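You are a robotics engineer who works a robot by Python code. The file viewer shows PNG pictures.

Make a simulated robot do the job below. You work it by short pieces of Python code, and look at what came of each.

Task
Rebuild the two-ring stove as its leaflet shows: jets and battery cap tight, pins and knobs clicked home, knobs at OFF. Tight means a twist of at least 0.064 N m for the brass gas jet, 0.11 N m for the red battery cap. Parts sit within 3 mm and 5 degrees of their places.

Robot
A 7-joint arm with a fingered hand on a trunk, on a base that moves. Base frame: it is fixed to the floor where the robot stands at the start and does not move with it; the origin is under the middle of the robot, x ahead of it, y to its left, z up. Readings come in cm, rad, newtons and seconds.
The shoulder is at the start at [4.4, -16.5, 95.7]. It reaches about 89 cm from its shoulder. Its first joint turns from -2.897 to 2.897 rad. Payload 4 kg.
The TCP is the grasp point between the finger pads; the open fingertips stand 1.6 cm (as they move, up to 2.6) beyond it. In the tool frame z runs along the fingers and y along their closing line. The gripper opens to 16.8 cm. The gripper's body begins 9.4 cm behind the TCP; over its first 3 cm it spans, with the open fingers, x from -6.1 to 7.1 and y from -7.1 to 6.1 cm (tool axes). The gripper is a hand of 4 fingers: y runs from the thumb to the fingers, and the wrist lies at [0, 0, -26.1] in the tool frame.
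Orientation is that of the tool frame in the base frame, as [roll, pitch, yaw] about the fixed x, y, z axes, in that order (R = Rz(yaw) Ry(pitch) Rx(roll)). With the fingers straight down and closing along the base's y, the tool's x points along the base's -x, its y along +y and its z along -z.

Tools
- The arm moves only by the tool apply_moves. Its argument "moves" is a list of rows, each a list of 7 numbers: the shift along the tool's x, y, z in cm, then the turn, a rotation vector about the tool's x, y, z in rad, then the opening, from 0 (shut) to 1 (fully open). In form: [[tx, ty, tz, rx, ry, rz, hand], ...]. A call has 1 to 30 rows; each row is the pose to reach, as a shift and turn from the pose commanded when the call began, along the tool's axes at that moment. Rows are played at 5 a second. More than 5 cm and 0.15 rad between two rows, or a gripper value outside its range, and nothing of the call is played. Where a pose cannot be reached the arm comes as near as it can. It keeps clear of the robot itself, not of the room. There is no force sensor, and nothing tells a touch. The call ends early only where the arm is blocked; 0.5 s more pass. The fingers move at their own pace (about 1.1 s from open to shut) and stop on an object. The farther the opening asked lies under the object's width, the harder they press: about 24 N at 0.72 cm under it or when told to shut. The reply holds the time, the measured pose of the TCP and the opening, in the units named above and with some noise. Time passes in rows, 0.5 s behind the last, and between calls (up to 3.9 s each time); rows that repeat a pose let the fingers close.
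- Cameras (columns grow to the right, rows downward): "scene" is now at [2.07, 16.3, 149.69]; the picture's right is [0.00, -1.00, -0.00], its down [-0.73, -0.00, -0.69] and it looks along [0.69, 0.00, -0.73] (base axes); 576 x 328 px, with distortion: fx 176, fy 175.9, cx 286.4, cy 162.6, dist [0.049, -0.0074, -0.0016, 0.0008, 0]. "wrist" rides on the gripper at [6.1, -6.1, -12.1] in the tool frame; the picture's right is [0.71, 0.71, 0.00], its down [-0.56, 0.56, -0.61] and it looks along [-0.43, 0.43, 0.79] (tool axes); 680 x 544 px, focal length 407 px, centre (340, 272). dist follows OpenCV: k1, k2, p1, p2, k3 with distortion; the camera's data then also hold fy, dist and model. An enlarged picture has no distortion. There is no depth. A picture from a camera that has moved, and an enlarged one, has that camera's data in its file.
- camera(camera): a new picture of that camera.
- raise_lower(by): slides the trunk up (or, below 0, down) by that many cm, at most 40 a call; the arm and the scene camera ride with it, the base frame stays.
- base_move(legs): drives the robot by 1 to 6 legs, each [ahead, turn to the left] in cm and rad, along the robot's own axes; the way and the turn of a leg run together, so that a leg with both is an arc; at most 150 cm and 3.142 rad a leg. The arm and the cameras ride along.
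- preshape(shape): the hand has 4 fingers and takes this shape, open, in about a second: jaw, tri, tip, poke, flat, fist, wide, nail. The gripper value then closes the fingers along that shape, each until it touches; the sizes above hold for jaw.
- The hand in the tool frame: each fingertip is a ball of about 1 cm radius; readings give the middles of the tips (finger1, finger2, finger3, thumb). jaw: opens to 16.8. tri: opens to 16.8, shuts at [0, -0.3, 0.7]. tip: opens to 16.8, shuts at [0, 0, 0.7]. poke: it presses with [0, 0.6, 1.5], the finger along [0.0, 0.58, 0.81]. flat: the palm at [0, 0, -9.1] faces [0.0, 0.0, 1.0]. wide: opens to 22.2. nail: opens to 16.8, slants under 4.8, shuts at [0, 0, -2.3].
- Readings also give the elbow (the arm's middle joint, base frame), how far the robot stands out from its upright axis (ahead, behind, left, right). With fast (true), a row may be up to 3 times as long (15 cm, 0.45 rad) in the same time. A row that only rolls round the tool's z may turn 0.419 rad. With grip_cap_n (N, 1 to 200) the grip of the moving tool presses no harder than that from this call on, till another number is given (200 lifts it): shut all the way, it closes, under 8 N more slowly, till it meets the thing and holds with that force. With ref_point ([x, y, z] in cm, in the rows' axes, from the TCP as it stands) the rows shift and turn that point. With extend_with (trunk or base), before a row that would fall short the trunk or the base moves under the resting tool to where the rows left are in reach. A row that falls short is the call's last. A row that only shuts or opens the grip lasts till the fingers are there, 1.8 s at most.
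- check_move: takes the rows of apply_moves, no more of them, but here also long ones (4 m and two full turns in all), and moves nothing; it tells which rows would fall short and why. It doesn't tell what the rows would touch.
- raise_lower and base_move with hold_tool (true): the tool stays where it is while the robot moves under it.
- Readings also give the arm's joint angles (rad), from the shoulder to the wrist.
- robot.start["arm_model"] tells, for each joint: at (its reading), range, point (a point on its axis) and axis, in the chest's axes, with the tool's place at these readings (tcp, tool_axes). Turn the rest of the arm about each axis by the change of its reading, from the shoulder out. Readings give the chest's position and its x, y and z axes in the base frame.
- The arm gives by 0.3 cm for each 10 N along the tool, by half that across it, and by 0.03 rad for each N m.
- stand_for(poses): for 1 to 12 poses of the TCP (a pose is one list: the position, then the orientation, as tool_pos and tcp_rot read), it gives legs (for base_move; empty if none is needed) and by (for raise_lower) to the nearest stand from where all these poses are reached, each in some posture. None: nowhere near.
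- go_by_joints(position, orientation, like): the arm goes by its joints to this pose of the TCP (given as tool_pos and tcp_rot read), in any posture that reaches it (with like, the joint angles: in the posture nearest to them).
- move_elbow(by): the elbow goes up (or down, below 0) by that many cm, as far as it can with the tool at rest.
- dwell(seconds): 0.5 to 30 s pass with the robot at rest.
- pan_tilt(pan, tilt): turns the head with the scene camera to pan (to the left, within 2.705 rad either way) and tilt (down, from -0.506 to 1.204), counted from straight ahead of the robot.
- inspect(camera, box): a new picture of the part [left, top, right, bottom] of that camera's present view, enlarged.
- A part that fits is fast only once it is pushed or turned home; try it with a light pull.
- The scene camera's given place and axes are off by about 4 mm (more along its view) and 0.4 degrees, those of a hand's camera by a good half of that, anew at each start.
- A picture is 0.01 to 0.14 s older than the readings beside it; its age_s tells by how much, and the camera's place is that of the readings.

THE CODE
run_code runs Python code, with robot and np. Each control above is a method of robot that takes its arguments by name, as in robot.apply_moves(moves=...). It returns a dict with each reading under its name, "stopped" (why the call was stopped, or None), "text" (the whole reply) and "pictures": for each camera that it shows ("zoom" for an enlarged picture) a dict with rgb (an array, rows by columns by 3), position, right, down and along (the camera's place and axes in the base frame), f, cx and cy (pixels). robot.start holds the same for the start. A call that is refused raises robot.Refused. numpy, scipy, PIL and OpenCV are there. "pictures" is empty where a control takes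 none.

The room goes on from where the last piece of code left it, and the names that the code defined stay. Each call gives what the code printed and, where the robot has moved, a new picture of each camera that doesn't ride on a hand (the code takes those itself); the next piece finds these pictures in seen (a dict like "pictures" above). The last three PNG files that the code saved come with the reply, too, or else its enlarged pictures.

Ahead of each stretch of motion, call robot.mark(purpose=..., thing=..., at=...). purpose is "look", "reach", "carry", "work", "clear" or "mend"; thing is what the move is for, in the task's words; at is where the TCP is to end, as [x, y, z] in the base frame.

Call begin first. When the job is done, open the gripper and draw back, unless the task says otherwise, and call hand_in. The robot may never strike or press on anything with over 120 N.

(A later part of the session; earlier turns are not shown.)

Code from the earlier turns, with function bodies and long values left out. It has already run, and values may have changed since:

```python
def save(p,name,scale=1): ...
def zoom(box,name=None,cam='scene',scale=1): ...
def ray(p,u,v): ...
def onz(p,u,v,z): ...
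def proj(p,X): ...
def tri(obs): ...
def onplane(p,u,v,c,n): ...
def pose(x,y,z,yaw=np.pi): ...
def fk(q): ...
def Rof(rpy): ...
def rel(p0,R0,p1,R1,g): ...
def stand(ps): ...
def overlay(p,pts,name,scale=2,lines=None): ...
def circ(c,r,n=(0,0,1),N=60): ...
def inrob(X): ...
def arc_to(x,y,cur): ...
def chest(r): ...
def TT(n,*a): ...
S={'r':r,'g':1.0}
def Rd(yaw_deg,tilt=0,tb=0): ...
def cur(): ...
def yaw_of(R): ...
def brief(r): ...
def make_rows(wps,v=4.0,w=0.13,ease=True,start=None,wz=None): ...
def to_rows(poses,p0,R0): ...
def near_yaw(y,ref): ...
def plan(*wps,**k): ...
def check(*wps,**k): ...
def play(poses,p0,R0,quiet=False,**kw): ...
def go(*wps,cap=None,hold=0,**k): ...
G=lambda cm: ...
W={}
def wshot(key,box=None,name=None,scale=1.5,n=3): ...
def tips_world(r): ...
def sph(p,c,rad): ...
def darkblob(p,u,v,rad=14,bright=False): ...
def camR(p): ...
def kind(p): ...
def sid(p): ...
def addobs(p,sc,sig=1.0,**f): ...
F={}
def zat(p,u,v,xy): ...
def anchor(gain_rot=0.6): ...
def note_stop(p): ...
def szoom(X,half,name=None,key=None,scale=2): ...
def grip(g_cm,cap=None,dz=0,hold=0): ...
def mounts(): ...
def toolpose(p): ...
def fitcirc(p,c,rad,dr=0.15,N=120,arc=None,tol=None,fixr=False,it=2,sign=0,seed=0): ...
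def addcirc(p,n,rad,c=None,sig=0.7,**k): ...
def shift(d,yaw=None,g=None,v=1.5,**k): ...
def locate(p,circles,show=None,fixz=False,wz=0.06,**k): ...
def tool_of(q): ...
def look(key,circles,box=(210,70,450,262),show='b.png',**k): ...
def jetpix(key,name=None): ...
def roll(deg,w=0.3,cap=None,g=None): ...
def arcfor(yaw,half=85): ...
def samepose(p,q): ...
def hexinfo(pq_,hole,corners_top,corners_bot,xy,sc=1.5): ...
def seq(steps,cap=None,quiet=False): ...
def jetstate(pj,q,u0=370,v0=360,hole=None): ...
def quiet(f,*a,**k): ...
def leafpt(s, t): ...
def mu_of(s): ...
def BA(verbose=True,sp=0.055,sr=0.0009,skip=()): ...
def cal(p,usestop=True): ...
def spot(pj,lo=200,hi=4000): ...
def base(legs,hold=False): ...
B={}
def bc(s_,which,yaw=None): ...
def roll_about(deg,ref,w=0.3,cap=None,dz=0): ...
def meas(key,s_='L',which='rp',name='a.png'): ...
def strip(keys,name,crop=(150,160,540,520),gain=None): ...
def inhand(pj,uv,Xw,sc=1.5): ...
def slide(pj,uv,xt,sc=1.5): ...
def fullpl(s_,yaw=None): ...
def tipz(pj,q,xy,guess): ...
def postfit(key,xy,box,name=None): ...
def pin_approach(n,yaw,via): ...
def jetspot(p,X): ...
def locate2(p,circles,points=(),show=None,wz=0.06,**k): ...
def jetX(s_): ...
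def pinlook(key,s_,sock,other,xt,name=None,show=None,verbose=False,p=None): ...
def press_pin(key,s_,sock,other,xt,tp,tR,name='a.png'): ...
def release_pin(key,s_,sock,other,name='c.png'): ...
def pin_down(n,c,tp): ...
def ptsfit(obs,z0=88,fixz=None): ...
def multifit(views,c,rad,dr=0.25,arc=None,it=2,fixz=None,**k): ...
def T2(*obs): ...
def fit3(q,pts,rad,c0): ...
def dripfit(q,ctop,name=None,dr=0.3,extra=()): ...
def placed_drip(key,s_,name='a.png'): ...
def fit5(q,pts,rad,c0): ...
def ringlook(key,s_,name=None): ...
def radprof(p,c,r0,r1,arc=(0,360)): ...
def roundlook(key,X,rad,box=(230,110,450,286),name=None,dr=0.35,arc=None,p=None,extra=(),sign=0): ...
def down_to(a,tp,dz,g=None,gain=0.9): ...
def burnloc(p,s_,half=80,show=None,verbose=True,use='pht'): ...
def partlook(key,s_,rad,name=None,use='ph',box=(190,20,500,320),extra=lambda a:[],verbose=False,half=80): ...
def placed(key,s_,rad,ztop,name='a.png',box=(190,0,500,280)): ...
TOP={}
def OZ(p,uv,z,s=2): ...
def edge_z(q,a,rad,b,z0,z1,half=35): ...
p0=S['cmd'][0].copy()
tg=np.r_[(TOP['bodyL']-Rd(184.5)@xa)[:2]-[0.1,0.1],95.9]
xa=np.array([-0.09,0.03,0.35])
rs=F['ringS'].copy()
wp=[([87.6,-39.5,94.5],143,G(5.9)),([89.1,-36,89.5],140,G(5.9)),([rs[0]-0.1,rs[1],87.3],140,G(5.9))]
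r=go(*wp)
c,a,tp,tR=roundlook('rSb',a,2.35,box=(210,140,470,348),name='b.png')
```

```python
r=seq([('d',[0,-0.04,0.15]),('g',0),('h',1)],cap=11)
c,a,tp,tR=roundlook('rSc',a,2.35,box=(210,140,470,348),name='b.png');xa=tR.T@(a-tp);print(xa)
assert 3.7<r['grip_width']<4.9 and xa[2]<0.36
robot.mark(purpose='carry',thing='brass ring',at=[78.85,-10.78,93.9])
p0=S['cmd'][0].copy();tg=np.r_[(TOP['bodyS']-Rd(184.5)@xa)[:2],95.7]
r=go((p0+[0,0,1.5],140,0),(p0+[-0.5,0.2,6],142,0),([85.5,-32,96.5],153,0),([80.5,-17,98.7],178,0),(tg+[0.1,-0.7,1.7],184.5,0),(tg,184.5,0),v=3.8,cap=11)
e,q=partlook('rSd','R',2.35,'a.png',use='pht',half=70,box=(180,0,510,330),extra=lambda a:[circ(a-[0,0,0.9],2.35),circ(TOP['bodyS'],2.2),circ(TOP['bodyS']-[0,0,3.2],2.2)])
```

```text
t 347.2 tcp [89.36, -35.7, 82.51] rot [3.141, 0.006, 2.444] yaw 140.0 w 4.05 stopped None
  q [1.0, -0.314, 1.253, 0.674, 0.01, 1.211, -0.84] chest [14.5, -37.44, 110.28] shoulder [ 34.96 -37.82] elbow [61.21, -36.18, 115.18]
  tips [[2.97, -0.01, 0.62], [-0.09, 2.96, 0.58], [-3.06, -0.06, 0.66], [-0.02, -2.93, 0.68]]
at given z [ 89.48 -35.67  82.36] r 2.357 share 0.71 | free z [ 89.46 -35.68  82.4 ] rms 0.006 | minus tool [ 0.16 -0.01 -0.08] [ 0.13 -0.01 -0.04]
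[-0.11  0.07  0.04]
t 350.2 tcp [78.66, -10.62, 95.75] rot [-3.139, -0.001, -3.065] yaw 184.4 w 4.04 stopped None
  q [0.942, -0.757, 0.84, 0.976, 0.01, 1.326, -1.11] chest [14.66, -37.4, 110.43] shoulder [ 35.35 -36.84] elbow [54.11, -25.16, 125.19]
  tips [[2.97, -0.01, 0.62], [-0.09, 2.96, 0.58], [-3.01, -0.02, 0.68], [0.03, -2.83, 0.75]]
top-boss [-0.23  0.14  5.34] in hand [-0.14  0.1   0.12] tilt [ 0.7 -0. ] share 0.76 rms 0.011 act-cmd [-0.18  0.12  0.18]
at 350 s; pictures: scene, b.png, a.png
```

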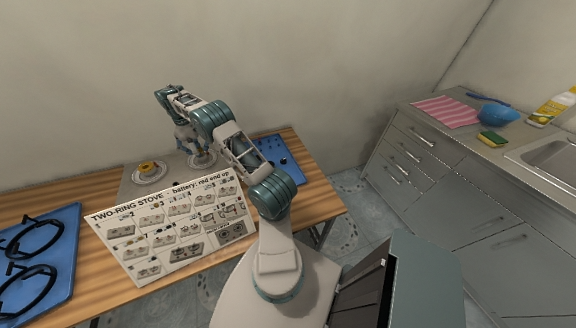

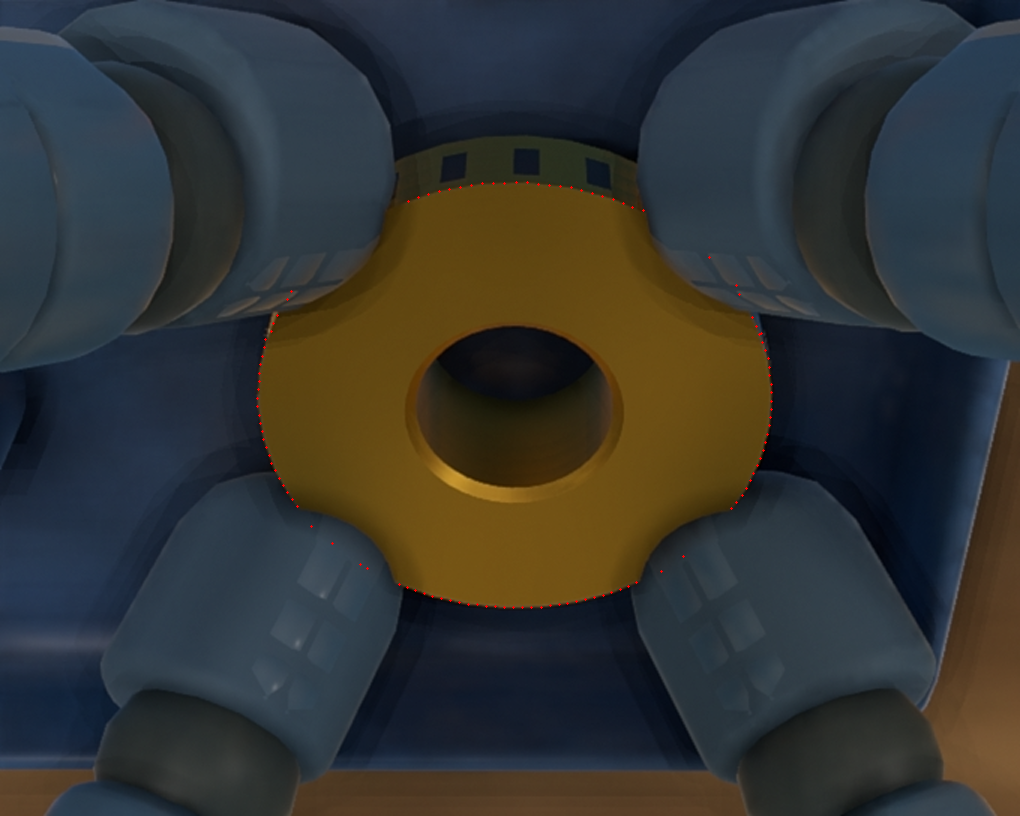

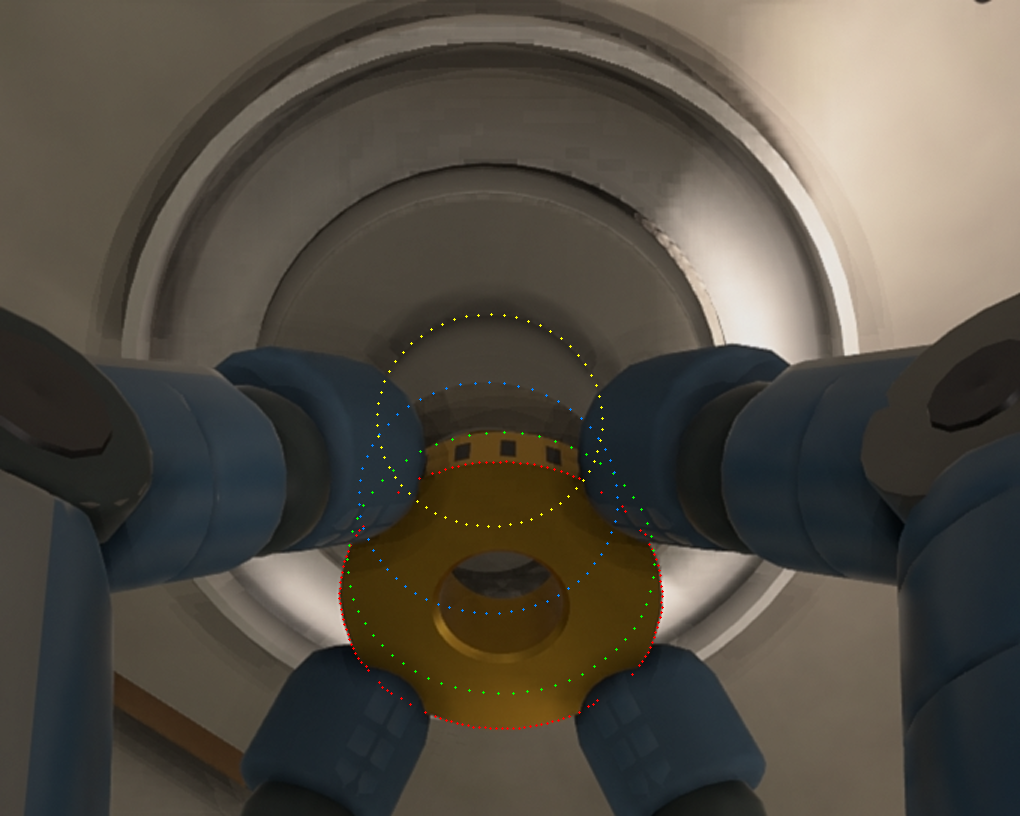

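```python
off=TOP['bodyS']-B['R']['h'];off[:2]*=0.6;xa=np.array([-0.13,0.09,0.1]);ee=e-off
r=seq([('d',[-ee[0]*0.8,-ee[1]*0.8,-0.4],0.8),('d',[0,0,1.8-ee[2]+0.4],0.7)],cap=11,quiet=True)
e,q=partlook('rSe','R',2.35,'b.png',use='pht',half=68,box=(180,0,510,330));ee=e-off;print('to body',ee)
if np.hypot(*ee[:2])<0.18:
    r=seq([('d',[-ee[0]*0.6,-ee[1]*0.6,-0.25],0.4),('d',[0,0,0.86-ee[2]+0.25-0.06],0.3)],cap=11)
    e,q=partlook('rSf','R',2.35,'a.png',use='pht',half=66,box=(180,0,510,330),extra=lambda a:[circ(a-[0,0,0.9],2.35)]);print('to body',e-off)
```

```text
top-boss [-0.11 -0.16  4.03] in hand [-0.13  0.1   0.1 ] tilt [ 0.5 -0.2] share 0.81 rms 0.011 act-cmd [-0.2  -0.05  0.09]
to body [-0.06 -0.15  1.73]
t 352.6 tcp [78.91, -10.85, 93.51] rot [-3.139, -0.001, -3.065] yaw 184.4 w 4.04 stopped None
  q [0.951, -0.763, 0.869, 1.0, 0.009, 1.272, -1.112] chest [14.66, -37.4, 110.43] shoulder [ 35.32 -36.99] elbow [54.6, -25.32, 124.57]
  tips [[2.97, -0.01, 0.62], [-0.09, 2.96, 0.58], [-2.96, -0.04, 0.62], [0.03, -2.83, 0.75]]
top-boss [ 0.   -0.09  3.15] in hand [-0.11  0.09  0.08] tilt [ 0.2 -0.1] share 0.81 rms 0.011 act-cmd [-0.11 -0.06  0.13]
to body [ 0.05 -0.08  0.85]
at 353 s; pictures: scene, b.png, a.png
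```

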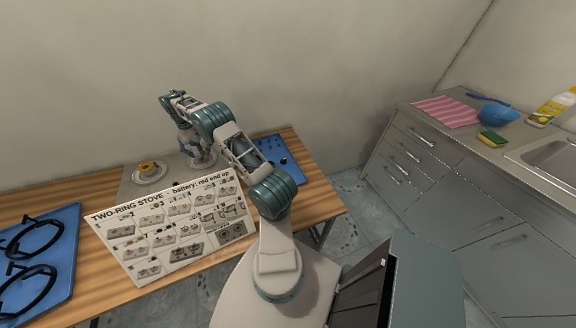

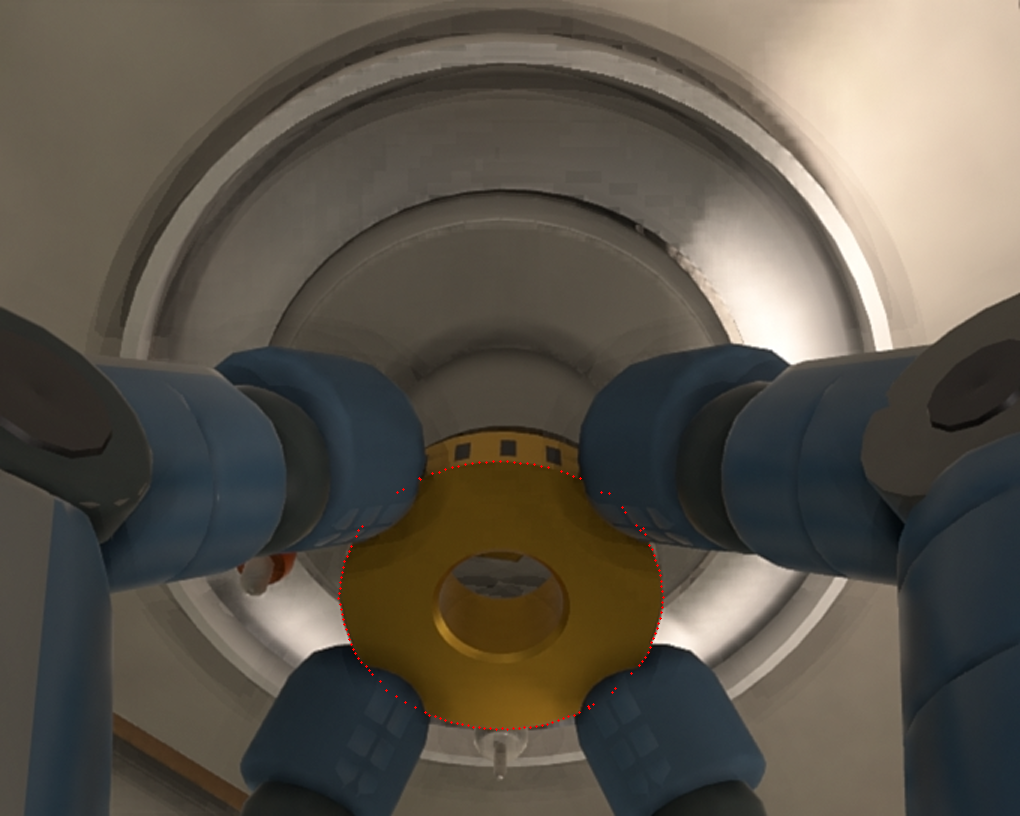

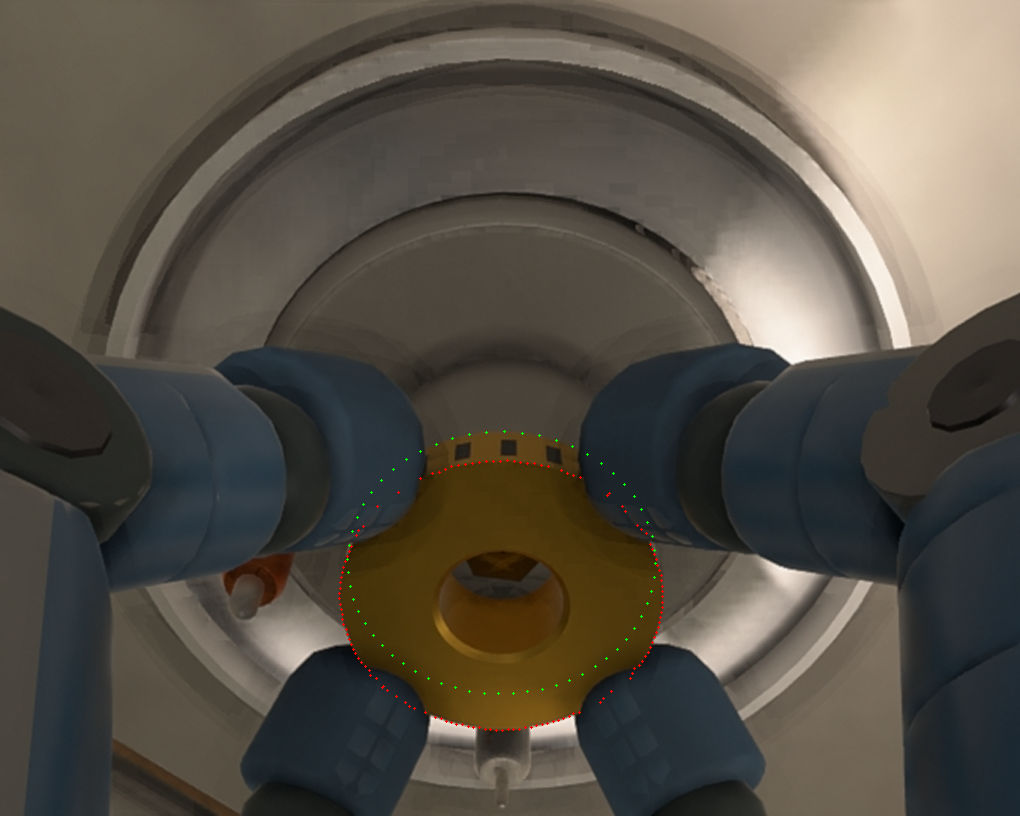

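```python
robot.mark(purpose='clear',thing='brass ring',at=[78.9,-10.8,97.5])
r=seq([('d',[0,0,0.05]),('g',5.9),('d',[0,0,4.0],1.5)],cap=11,quiet=True)
TOP['ringS']=placed('rSp','R',2.35,93.57,box=(180,0,510,300),name='c.png')
szoom([75,-40.5,82],14,'b.png','caps_T',scale=2)
cs=F['capS'].copy()
robot.mark(purpose='reach',thing='burner cap',at=[float(cs[0]),float(cs[1]),82.5])
r=go(([78.9,-15,98.2],181,G(5.9)),([78.7,-30,95.5],166,G(5.9)),([78.6,-37,90],160,G(5.9)),([cs[0],cs[1],86.3],160,G(5.9)))
c,a,tp,tR=roundlook('cSa',cs,2.2,box=(220,100,460,292),name='a.png',dr=0.45)
```

```text
placed: top [ 78.89 -10.83  93.61] off [-0.   -0.07  3.19] tilt [-0.2 -0.1] share 0.99 rms 0.007
t 357.1 tcp [78.22, -37.62, 86.07] rot [-3.136, -0.005, 2.79] yaw 159.9 w 5.85 stopped None
  q [1.391, -0.789, 0.803, 1.401, 0.003, 0.944, -1.093] chest [14.67, -37.39, 110.41] shoulder [ 32.25 -43.54] elbow [53.45, -40.82, 125.96]
  tips [[3.87, 0.01, 0.67], [-0.01, 3.88, 0.65], [-3.89, 0.0, 0.82], [0.02, -3.93, 0.7]]
at given z [ 78.5  -37.98  82.15] r 2.195 share 1.00 | free z [ 78.52 -37.97  82.11] rms 0.006 | minus tool [ 0.26 -0.31 -3.93] [ 0.28 -0.3  -3.97]
at 357 s; pictures: scene, c.png, b.png, a.png
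```

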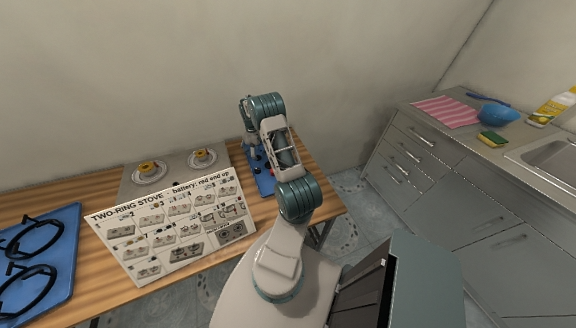

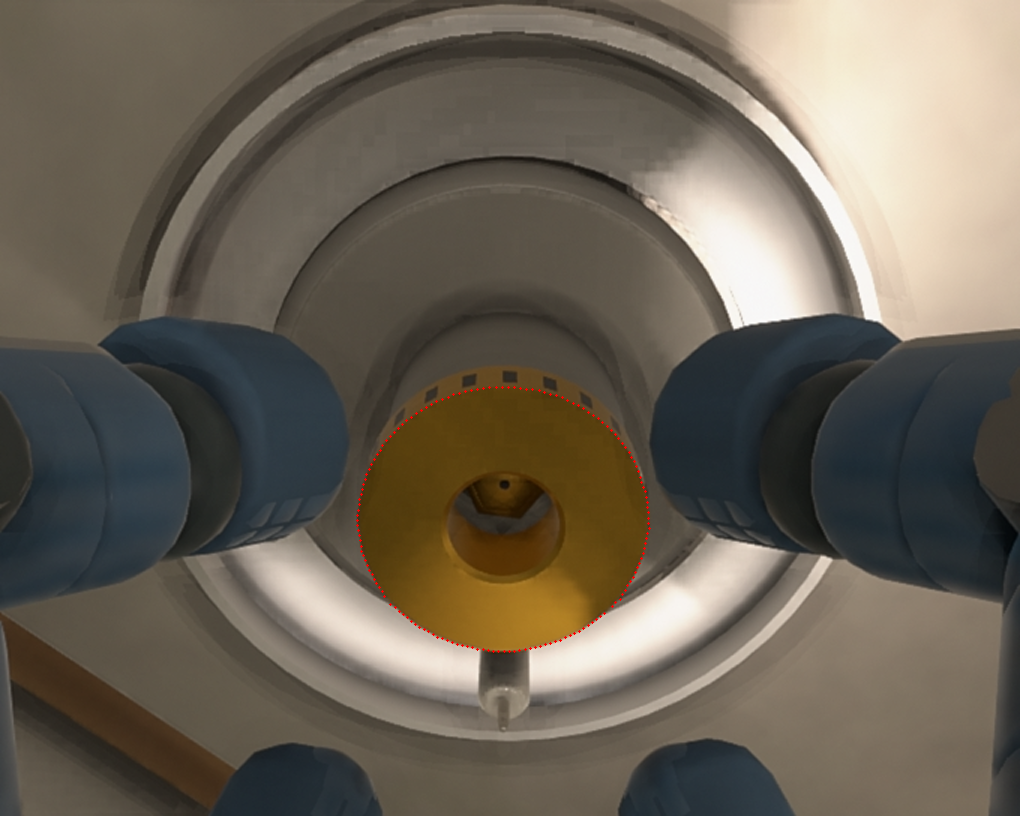

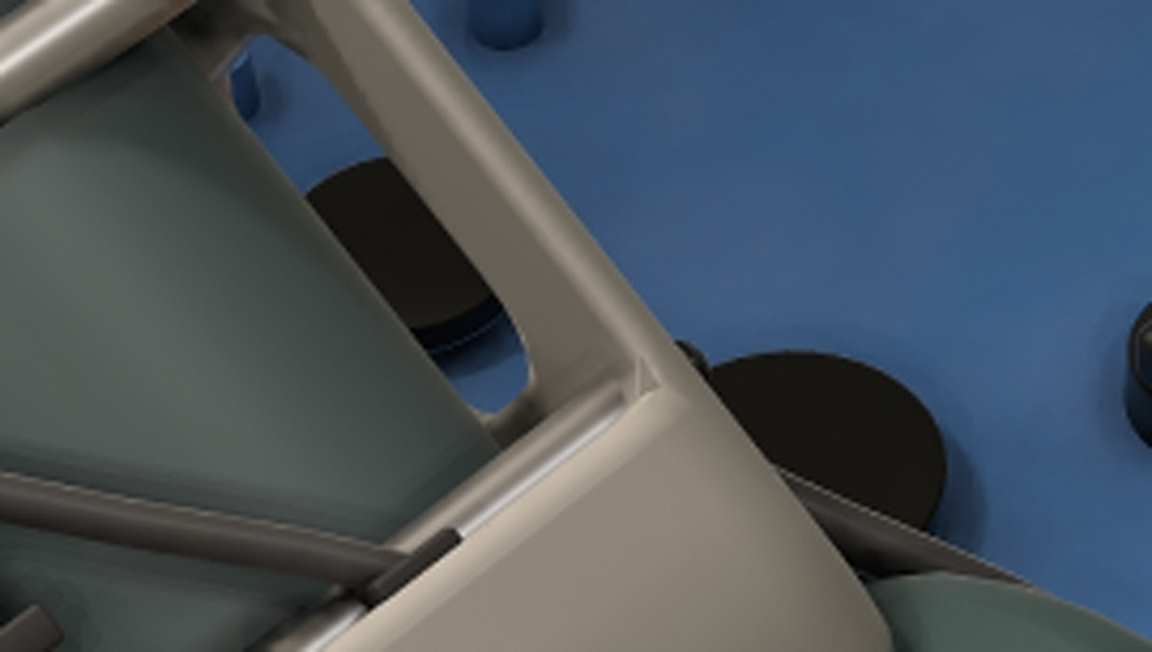

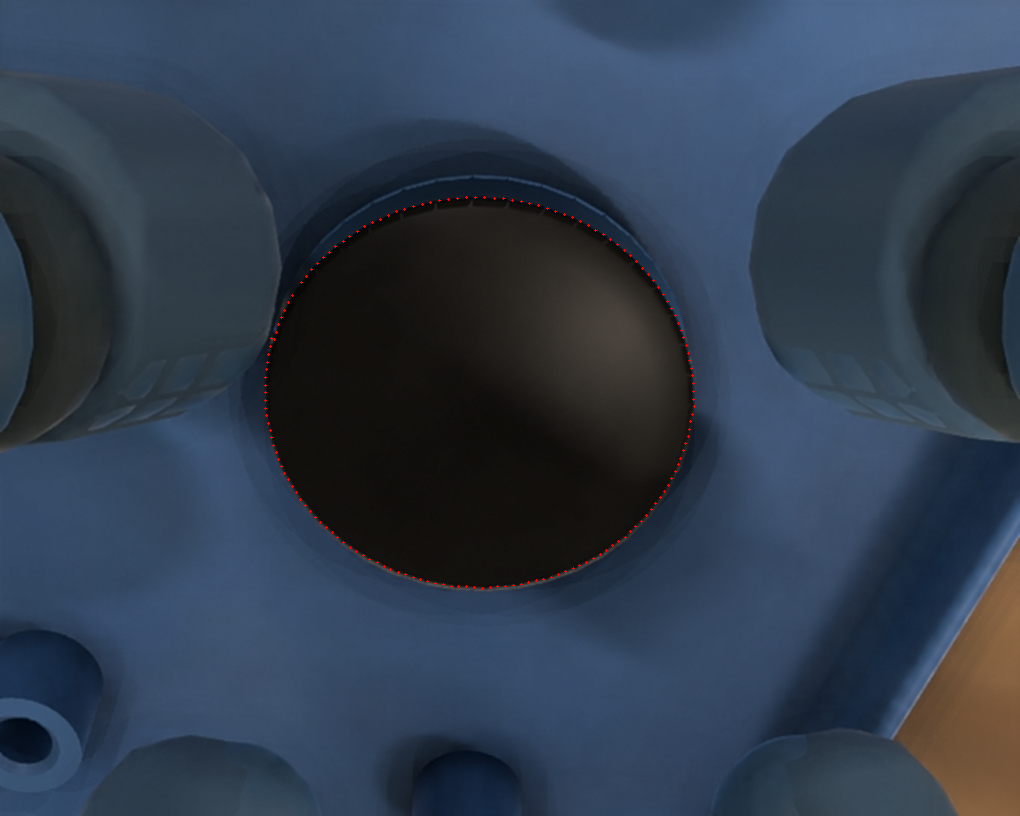

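```python
q=cal(W['cSa']);print(edge_z(q,a,2.2,205,0.15,1.6))
down_to(a,tp,0.45,gain=0.8)
c,a,tp,tR=roundlook('cSb',a,2.2,box=(210,130,470,338),name='a.png');print(S['cmd'][0],tp)
```

```text
[(0.51, 10.0), (0.61, 10.3)]
t 358.2 tcp [78.6, -38.15, 82.8] rot [-3.136, -0.004, 2.79] yaw 159.9 w 5.85 stopped None
  q [1.421, -0.817, 0.895, 1.361, 0.003, 0.892, -1.096] chest [14.63, -37.48, 110.6] shoulder [ 31.9  -44.02] elbow [54.24, -41.19, 124.05]
  tips [[3.87, 0.01, 0.67], [-0.01, 3.88, 0.65], [-3.89, 0.0, 0.82], [0.02, -3.93, 0.7]]
at given z [ 78.52 -37.96  82.11] r 2.194 share 1.02 | free z [ 78.55 -37.95  82.07] rms 0.007 | minus tool [-0.05  0.21 -0.67] [-0.03  0.22 -0.71]
[ 78.85 -38.17  82.78] [ 78.57 -38.16  82.78]
at 358 s; pictures: scene, a.png
```

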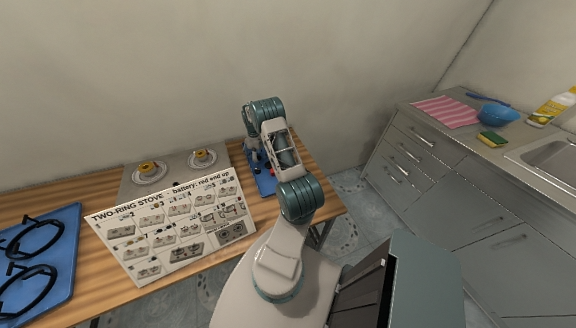

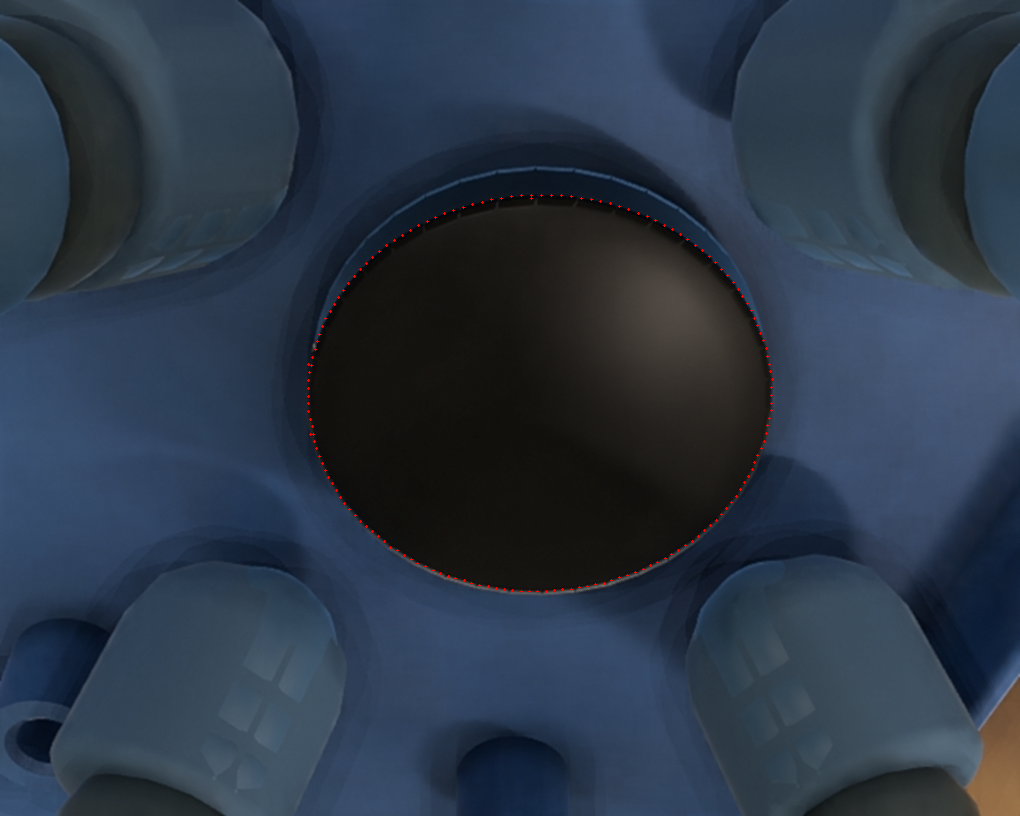

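```python
r=seq([('d',[0,0.16,-0.34])],quiet=True)
c,a,tp,tR=roundlook('cSb2',a,2.2,box=(210,130,470,338))
dz=(a-tp)[2]+0.37
r=seq(([('d',[0,0,dz])] if abs(dz)>0.1 else [])+[('g',0),('h',1)],cap=8)
c,a,tp,tR=roundlook('cSc',a,2.2,box=(210,130,470,338),name='a.png');xa=tR.T@(a-tp);print(xa)
```

```text
at given z [ 78.45 -37.94  82.07] r 2.197 share 1.01 | free z [ 78.46 -37.94  82.06] rms 0.007 | minus tool [-0.09  0.12 -0.35] [-0.08  0.12 -0.37]
t 360.2 tcp [78.58, -38.05, 82.43] rot [-3.136, -0.004, 2.79] yaw 159.9 w 3.76 stopped None
  q [1.417, -0.815, 0.902, 1.36, 0.005, 0.885, -1.094] chest [14.62, -37.48, 110.6] shoulder [ 31.93 -43.96] elbow [54.65, -40.8, 123.81]
  tips [[3.05, 0.04, 0.65], [0.09, 3.01, 0.78], [-2.69, 0.0, 0.64], [0.02, -2.76, 0.71]]
at given z [ 78.48 -37.99  82.06] r 2.213 share 0.65 | free z [ 78.43 -38.01  82.14] rms 0.007 | minus tool [-0.06  0.08 -0.38] [-0.11  0.05 -0.3 ]
[0.12 0.02 0.3 ]
at 360 s; pictures: scene, a.png
```

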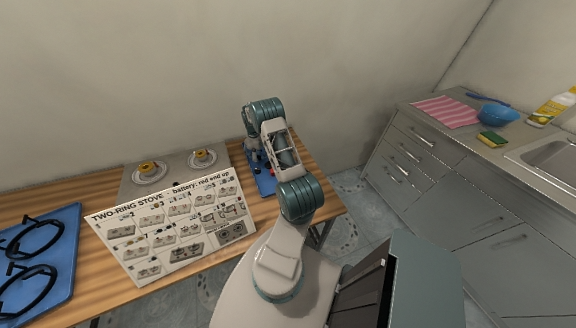

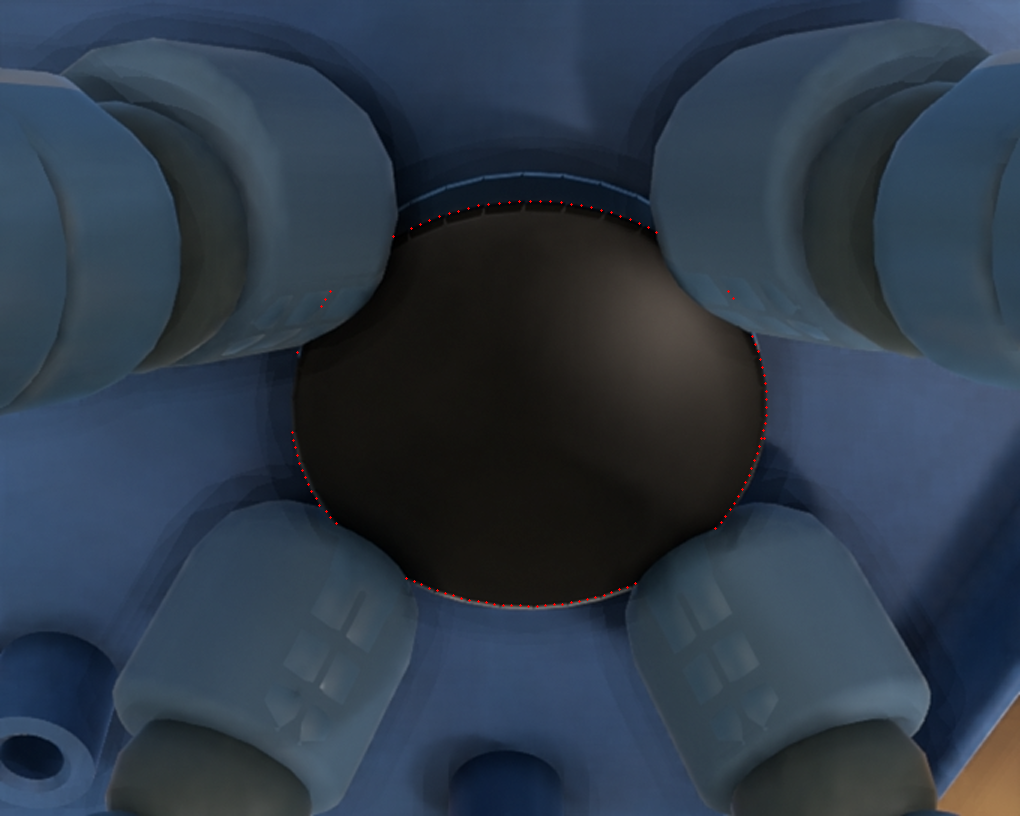

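```python
robot.mark(purpose='carry',thing='burner cap',at=[78.89,-10.8,94.6])
p0=S['cmd'][0].copy();xa=np.array([0.1,0.04,0.35])
r=go((p0+[0,0,1.6],160,0),v=1.0,cap=8)
p=wshot('cSl',(210,130,470,338),n=2);note_stop(p);tp,tR=tool_of(cal(p))
c,a,tp,tR=roundlook('cSl',tp+tR@xa,2.2,p=p,name='b.png');xa=tR.T@(a-tp);print(xa)
assert abs(xa[2]-0.35)<0.15 and r['grip_width']>3.4
tg=np.r_[(TOP['ringS']-Rd(184.5)@xa)[:2],96.5]
r=go((p0+[0,0.5,6],161,0),([78.7,-31,96],167,0),([78.9,-17,98.7],181,0),(tg+[0,-0.7,1.5],184.5,0),(tg,184.5,0),v=3.6,cap=8)
e,q=partlook('cSd','R',2.2,'a.png',use='pht',half=70,box=(180,0,510,330),extra=lambda a:[circ(a-[0,0,0.55],2.2),circ(TOP['ringS'],2.35)])
```

```text
t 361.3 tcp [78.55, -38.0, 84.0] rot [-3.136, -0.004, 2.79] yaw 159.9 w 3.92 stopped None
  q [1.415, -0.812, 0.867, 1.363, 0.005, 0.916, -1.096] chest [14.62, -37.48, 110.6] shoulder [ 31.95 -43.94] elbow [54.24, -41.2, 124.88]
  tips [[3.05, 0.04, 0.65], [0.09, 3.01, 0.78], [-2.69, 0.0, 0.64], [-0.02, -2.8, 0.66]]
at given z [ 78.53 -37.95  83.64] r 2.201 share 0.68 | free z [ 78.52 -37.95  83.64] rms 0.009 | minus tool [-0.06  0.09 -0.35] [-0.06  0.09 -0.35]
[0.09 0.06 0.35]
t 364.0 tcp [78.92, -10.92, 96.4] rot [3.139, -0.002, -3.064] yaw 184.4 w 3.92 stopped None
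  q [0.915, -0.709, 0.826, 0.974, -0.012, 1.342, -1.11] chest [14.7, -37.49, 110.4] shoulder [ 35.48 -36.49] elbow [54.17, -25.61, 125.54]
  tips [[3.05, -0.02, 0.64], [0.09, 3.01, 0.78], [-2.69, 0.0, 0.64], [-0.02, -2.8, 0.66]]
top-boss [-0.07 -0.13  5.76] in hand [0.08 0.05 0.34] tilt [-0.9 -0.4] share 0.80 rms 0.014 act-cmd [-0.08 -0.06  0.03]
at 364 s; pictures: scene, b.png, a.png
```

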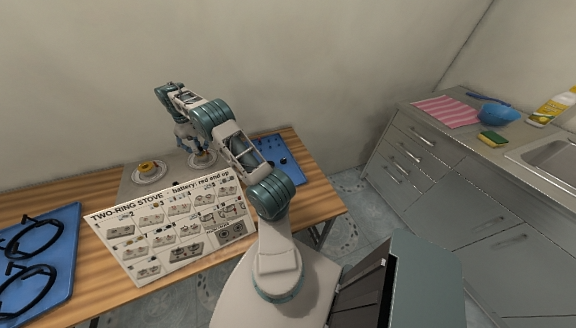

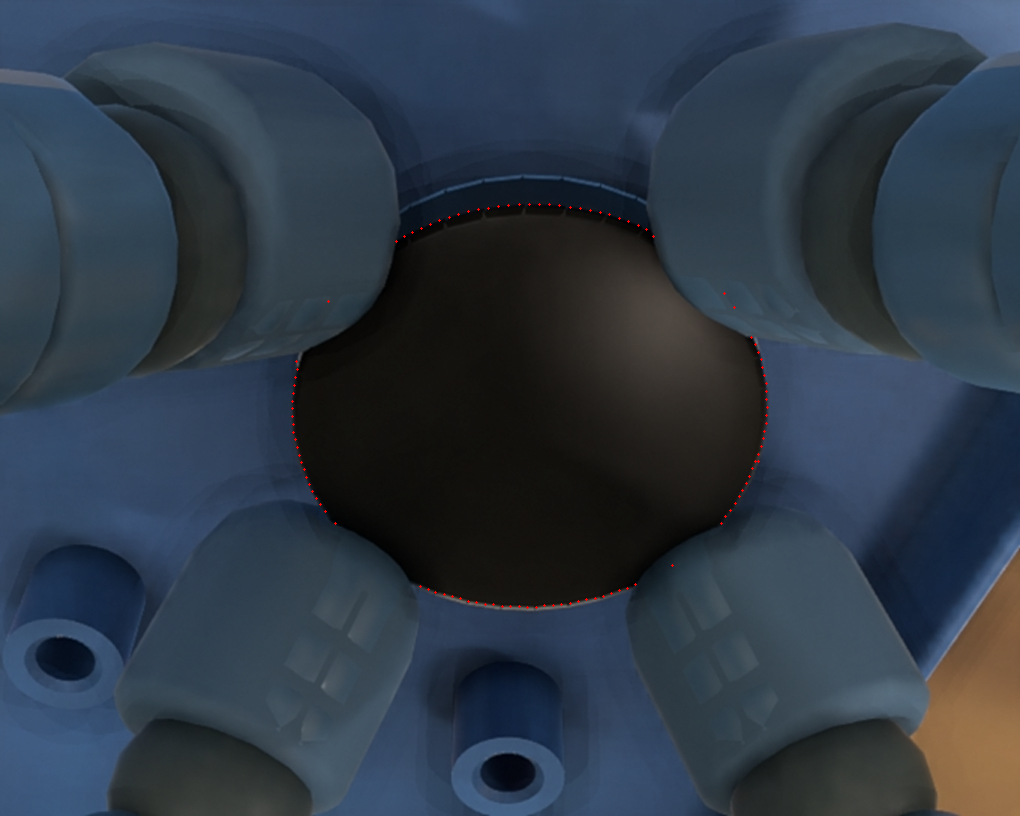

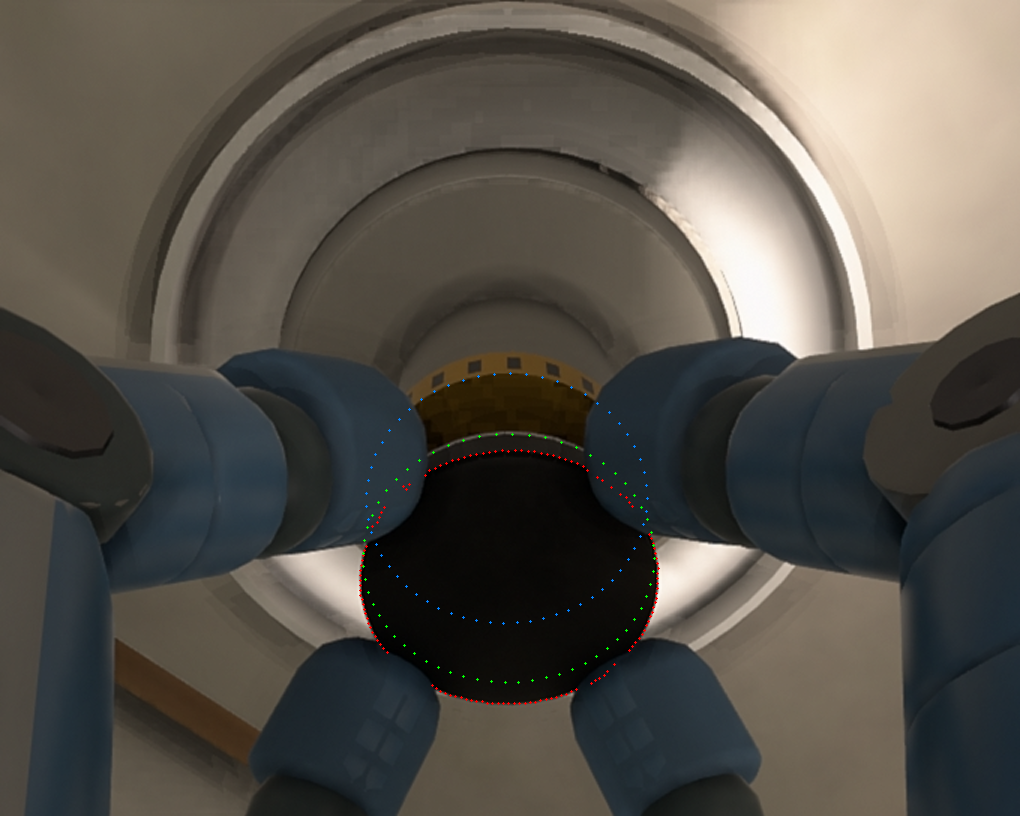

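```python
off=TOP['ringS']-B['R']['h'];ee=e-off
r=seq([('d',[-ee[0]*0.7,-ee[1]*0.7,-0.4],0.8),('d',[0,0,1.5-ee[2]+0.4],0.7)],cap=8,quiet=True)
e,q=partlook('cSe','R',2.2,'b.png',use='pht',half=68,box=(180,0,510,330));ee=e-off;print('to ring',ee)
if np.hypot(*ee[:2])<0.17:
    r=seq([('d',[-ee[0]*0.6,-ee[1]*0.6,-0.25],0.4),('d',[0,0,0.62-ee[2]+0.25-0.03],0.3)],cap=8)
    e,q=partlook('cSf','R',2.2,'a.png',use='pht',half=66,box=(180,0,510,330),extra=lambda a:[circ(a-[0,0,0.6],2.2),circ(TOP['ringS'],2.35)]);print('to ring',e-off)
```

```text
top-boss [-0.05 -0.06  4.75] in hand [0.08 0.04 0.32] tilt [-0.9 -0.4] share 0.79 rms 0.014 act-cmd [-0.11 -0.02  0.07]
to ring [-0.05  0.01  1.56]
t 366.2 tcp [79.03, -10.94, 94.53] rot [3.138, 0.0, -3.064] yaw 184.4 w 3.87 stopped None
  q [0.922, -0.719, 0.848, 1.0, -0.014, 1.292, -1.107] chest [14.71, -37.5, 110.4] shoulder [ 35.47 -36.62] elbow [54.48, -25.44, 125.27]
  tips [[3.1, 0.01, 0.72], [0.09, 3.01, 0.78], [-2.69, 0.0, 0.64], [-0.02, -2.8, 0.66]]
top-boss [-0.01 -0.07  3.87] in hand [0.08 0.04 0.32] tilt [-0.4 -0.3] share 0.70 rms 0.012 act-cmd [-0.1  -0.03  0.17]
to ring [-0.01 -0.    0.69]
at 366 s; pictures: scene, b.png, a.png
```

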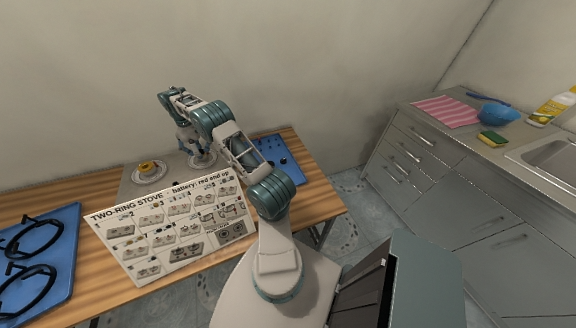

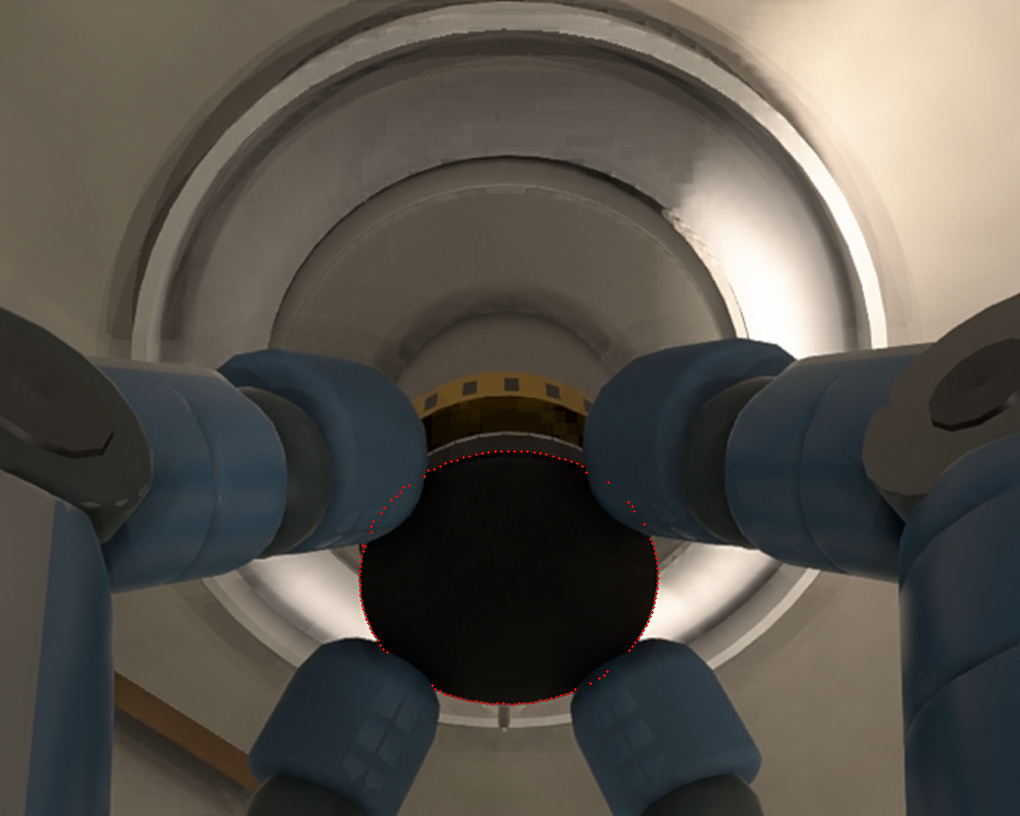

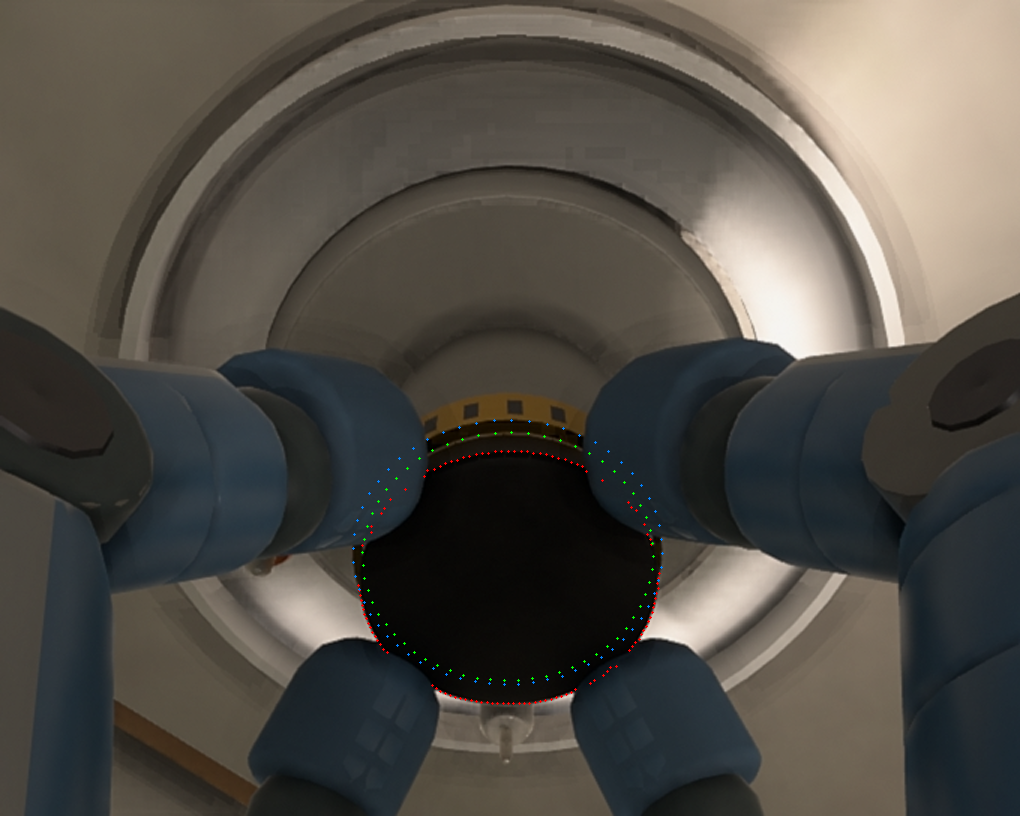

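```python
robot.mark(purpose='clear',thing='burner cap',at=[78.9,-10.8,98.3])
r=seq([('g',6.9),('d',[0,0,3.9],1.5)],cap=8,quiet=True)
TOP['capS']=placed('cSp','R',2.2,94.2,box=(180,0,510,300),name='c.png')
cl=F['capL'].copy();cl[2]=82.1
robot.mark(purpose='reach',thing='burner cap',at=[float(cl[0]),float(cl[1]),82.45])
r=go(([78.5,-15,98.8],180,G(6.9)),([74.5,-33,96],152,G(6.9)),([71.5,-42,90],140,G(6.9)),([cl[0],cl[1],86.5],140,G(6.9)))
c,a,tp,tR=roundlook('cLa',cl,2.8,box=(190,80,490,320),name='a.png',dr=0.45)
```

```text
placed: top [ 78.87 -10.89  94.24] off [-0.02 -0.12  3.82] tilt [-0.3 -0.3] share 0.97 rms 0.008
t 371.1 tcp [70.91, -43.15, 86.35] rot [-3.141, 0.003, 2.448] yaw 140.3 w 6.82 stopped None
  q [1.574, -0.913, 0.606, 1.74, 0.003, 0.794, -0.808] chest [14.7, -37.57, 110.43] shoulder [ 30.21 -45.93] elbow [48.04, -44.5, 129.79]
  tips [[4.34, 0.03, 0.72], [0.08, 4.36, 0.67], [-4.39, -0.02, 0.73], [0.02, -4.36, 0.73]]
at given z [ 71.14 -43.12  82.1 ] r 2.785 share 1.00 | free z [ 71.18 -43.12  82.01] rms 0.006 | minus tool [ 0.17 -0.03 -4.3 ] [ 0.22 -0.02 -4.39]
at 371 s; pictures: scene, c.png, a.png
```

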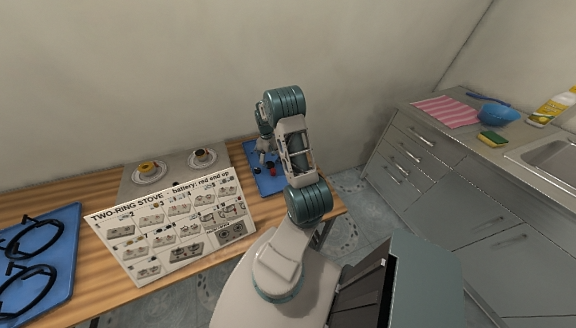

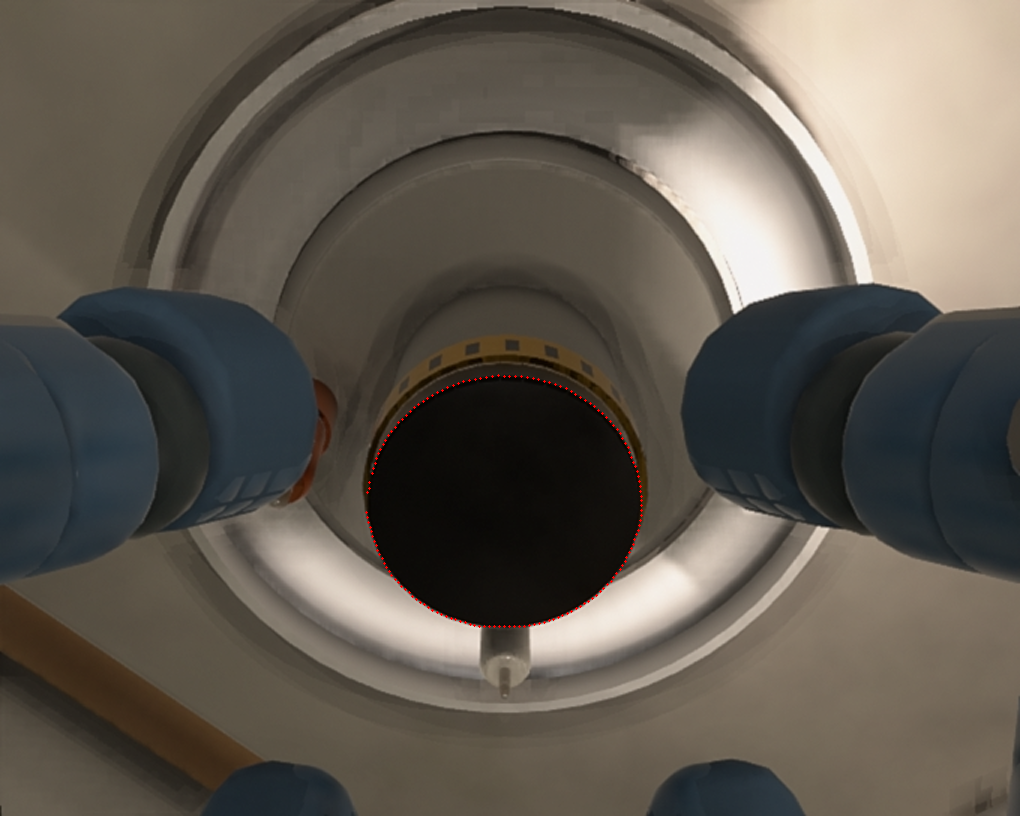

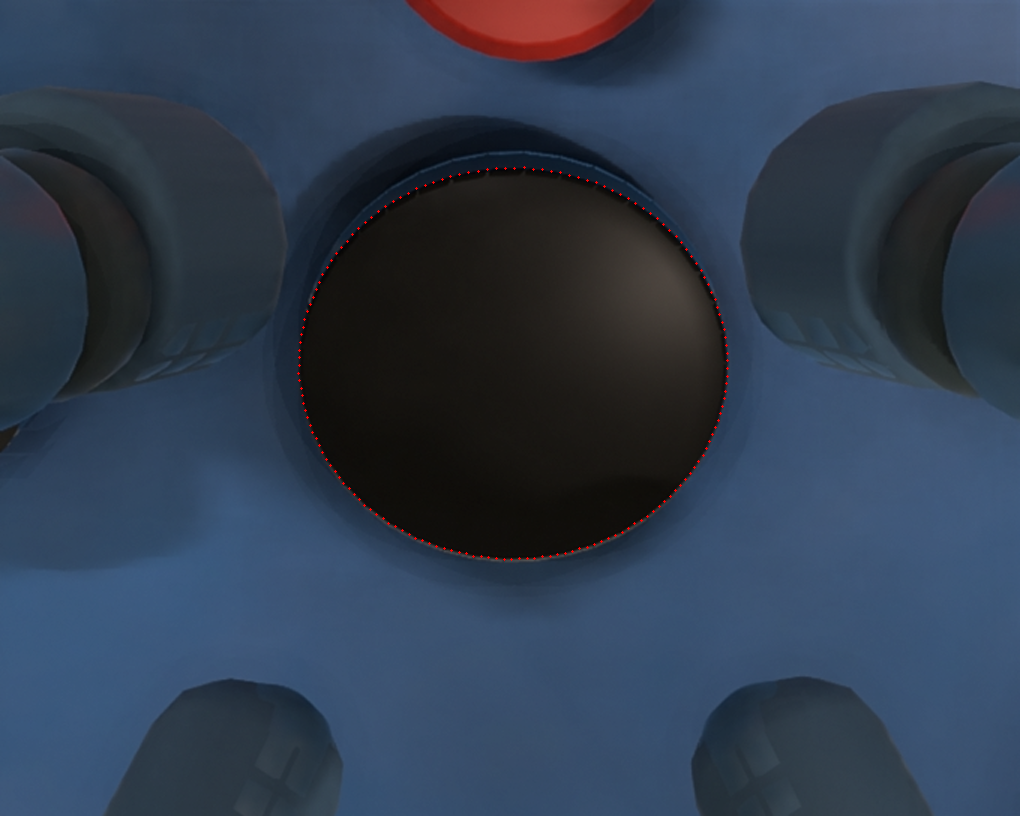

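```python
down_to(a,tp,0.45,gain=0.7)
c,a,tp,tR=roundlook('cLb',a,2.8,box=(190,115,490,355),name='b.png')
d=a-tp+[0,0,0.37];assert np.linalg.norm(d)<0.55
if np.linalg.norm(d)>0.12:
    r=seq([('d',[d[0]*0.7,d[1]*0.7,d[2]])],quiet=True)
    c,a,tp,tR=roundlook('cLb2',a,2.8,box=(190,115,490,355))
assert -0.47<(a-tp)[2]<-0.2
r=seq([('g',0),('h',1)],cap=8)
c,a,tp,tR=roundlook('cLc',a,2.8,box=(190,115,490,355),name='a.png');xa=tR.T@(a-tp);print(xa)
```

```text
t 372.3 tcp [71.37, -43.2, 82.35] rot [-3.141, 0.002, 2.445] yaw 140.1 w 6.82 stopped None
  q [1.607, -0.949, 0.728, 1.696, 0.002, 0.716, -0.803] chest [14.75, -37.52, 110.58] shoulder [ 29.85 -46.24] elbow [49.83, -44.54, 127.7]
  tips [[4.34, 0.03, 0.72], [0.08, 4.36, 0.67], [-4.39, -0.02, 0.73], [0.02, -4.36, 0.73]]
at given z [ 71.24 -43.07  82.01] r 2.810 share 0.99 | free z [ 71.21 -43.08  82.06] rms 0.007 | minus tool [-0.14  0.09 -0.4 ] [-0.17  0.09 -0.36]
at given z [ 71.21 -43.11  82.06] r 2.818 share 0.99 | free z [ 71.16 -43.12  82.14] rms 0.008 | minus tool [ 0.06  0.05 -0.48] [ 0.    0.05 -0.39]
t 374.3 tcp [71.18, -43.13, 82.56] rot [-3.141, 0.002, 2.446] yaw 140.1 w 5.03 stopped None
  q [1.609, -0.953, 0.723, 1.705, 0.002, 0.714, -0.801] chest [14.74, -37.52, 110.58] shoulder [ 29.81 -46.26] elbow [49.6, -44.57, 127.78]
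  tips [[3.5, 0.0, 0.66], [-0.03, 3.61, 0.7], [-3.53, -0.04, 0.62], [-0.04, -3.34, 0.66]]
at given z [ 71.18 -43.1   82.14] r 2.798 share 0.72 | free z [ 71.18 -43.09  82.13] rms 0.009 | minus tool [ 0.05  0.08 -0.41] [ 0.05  0.08 -0.42]
[0.01 0.09 0.42]
at 374 s; pictures: scene, b.png, a.png
```

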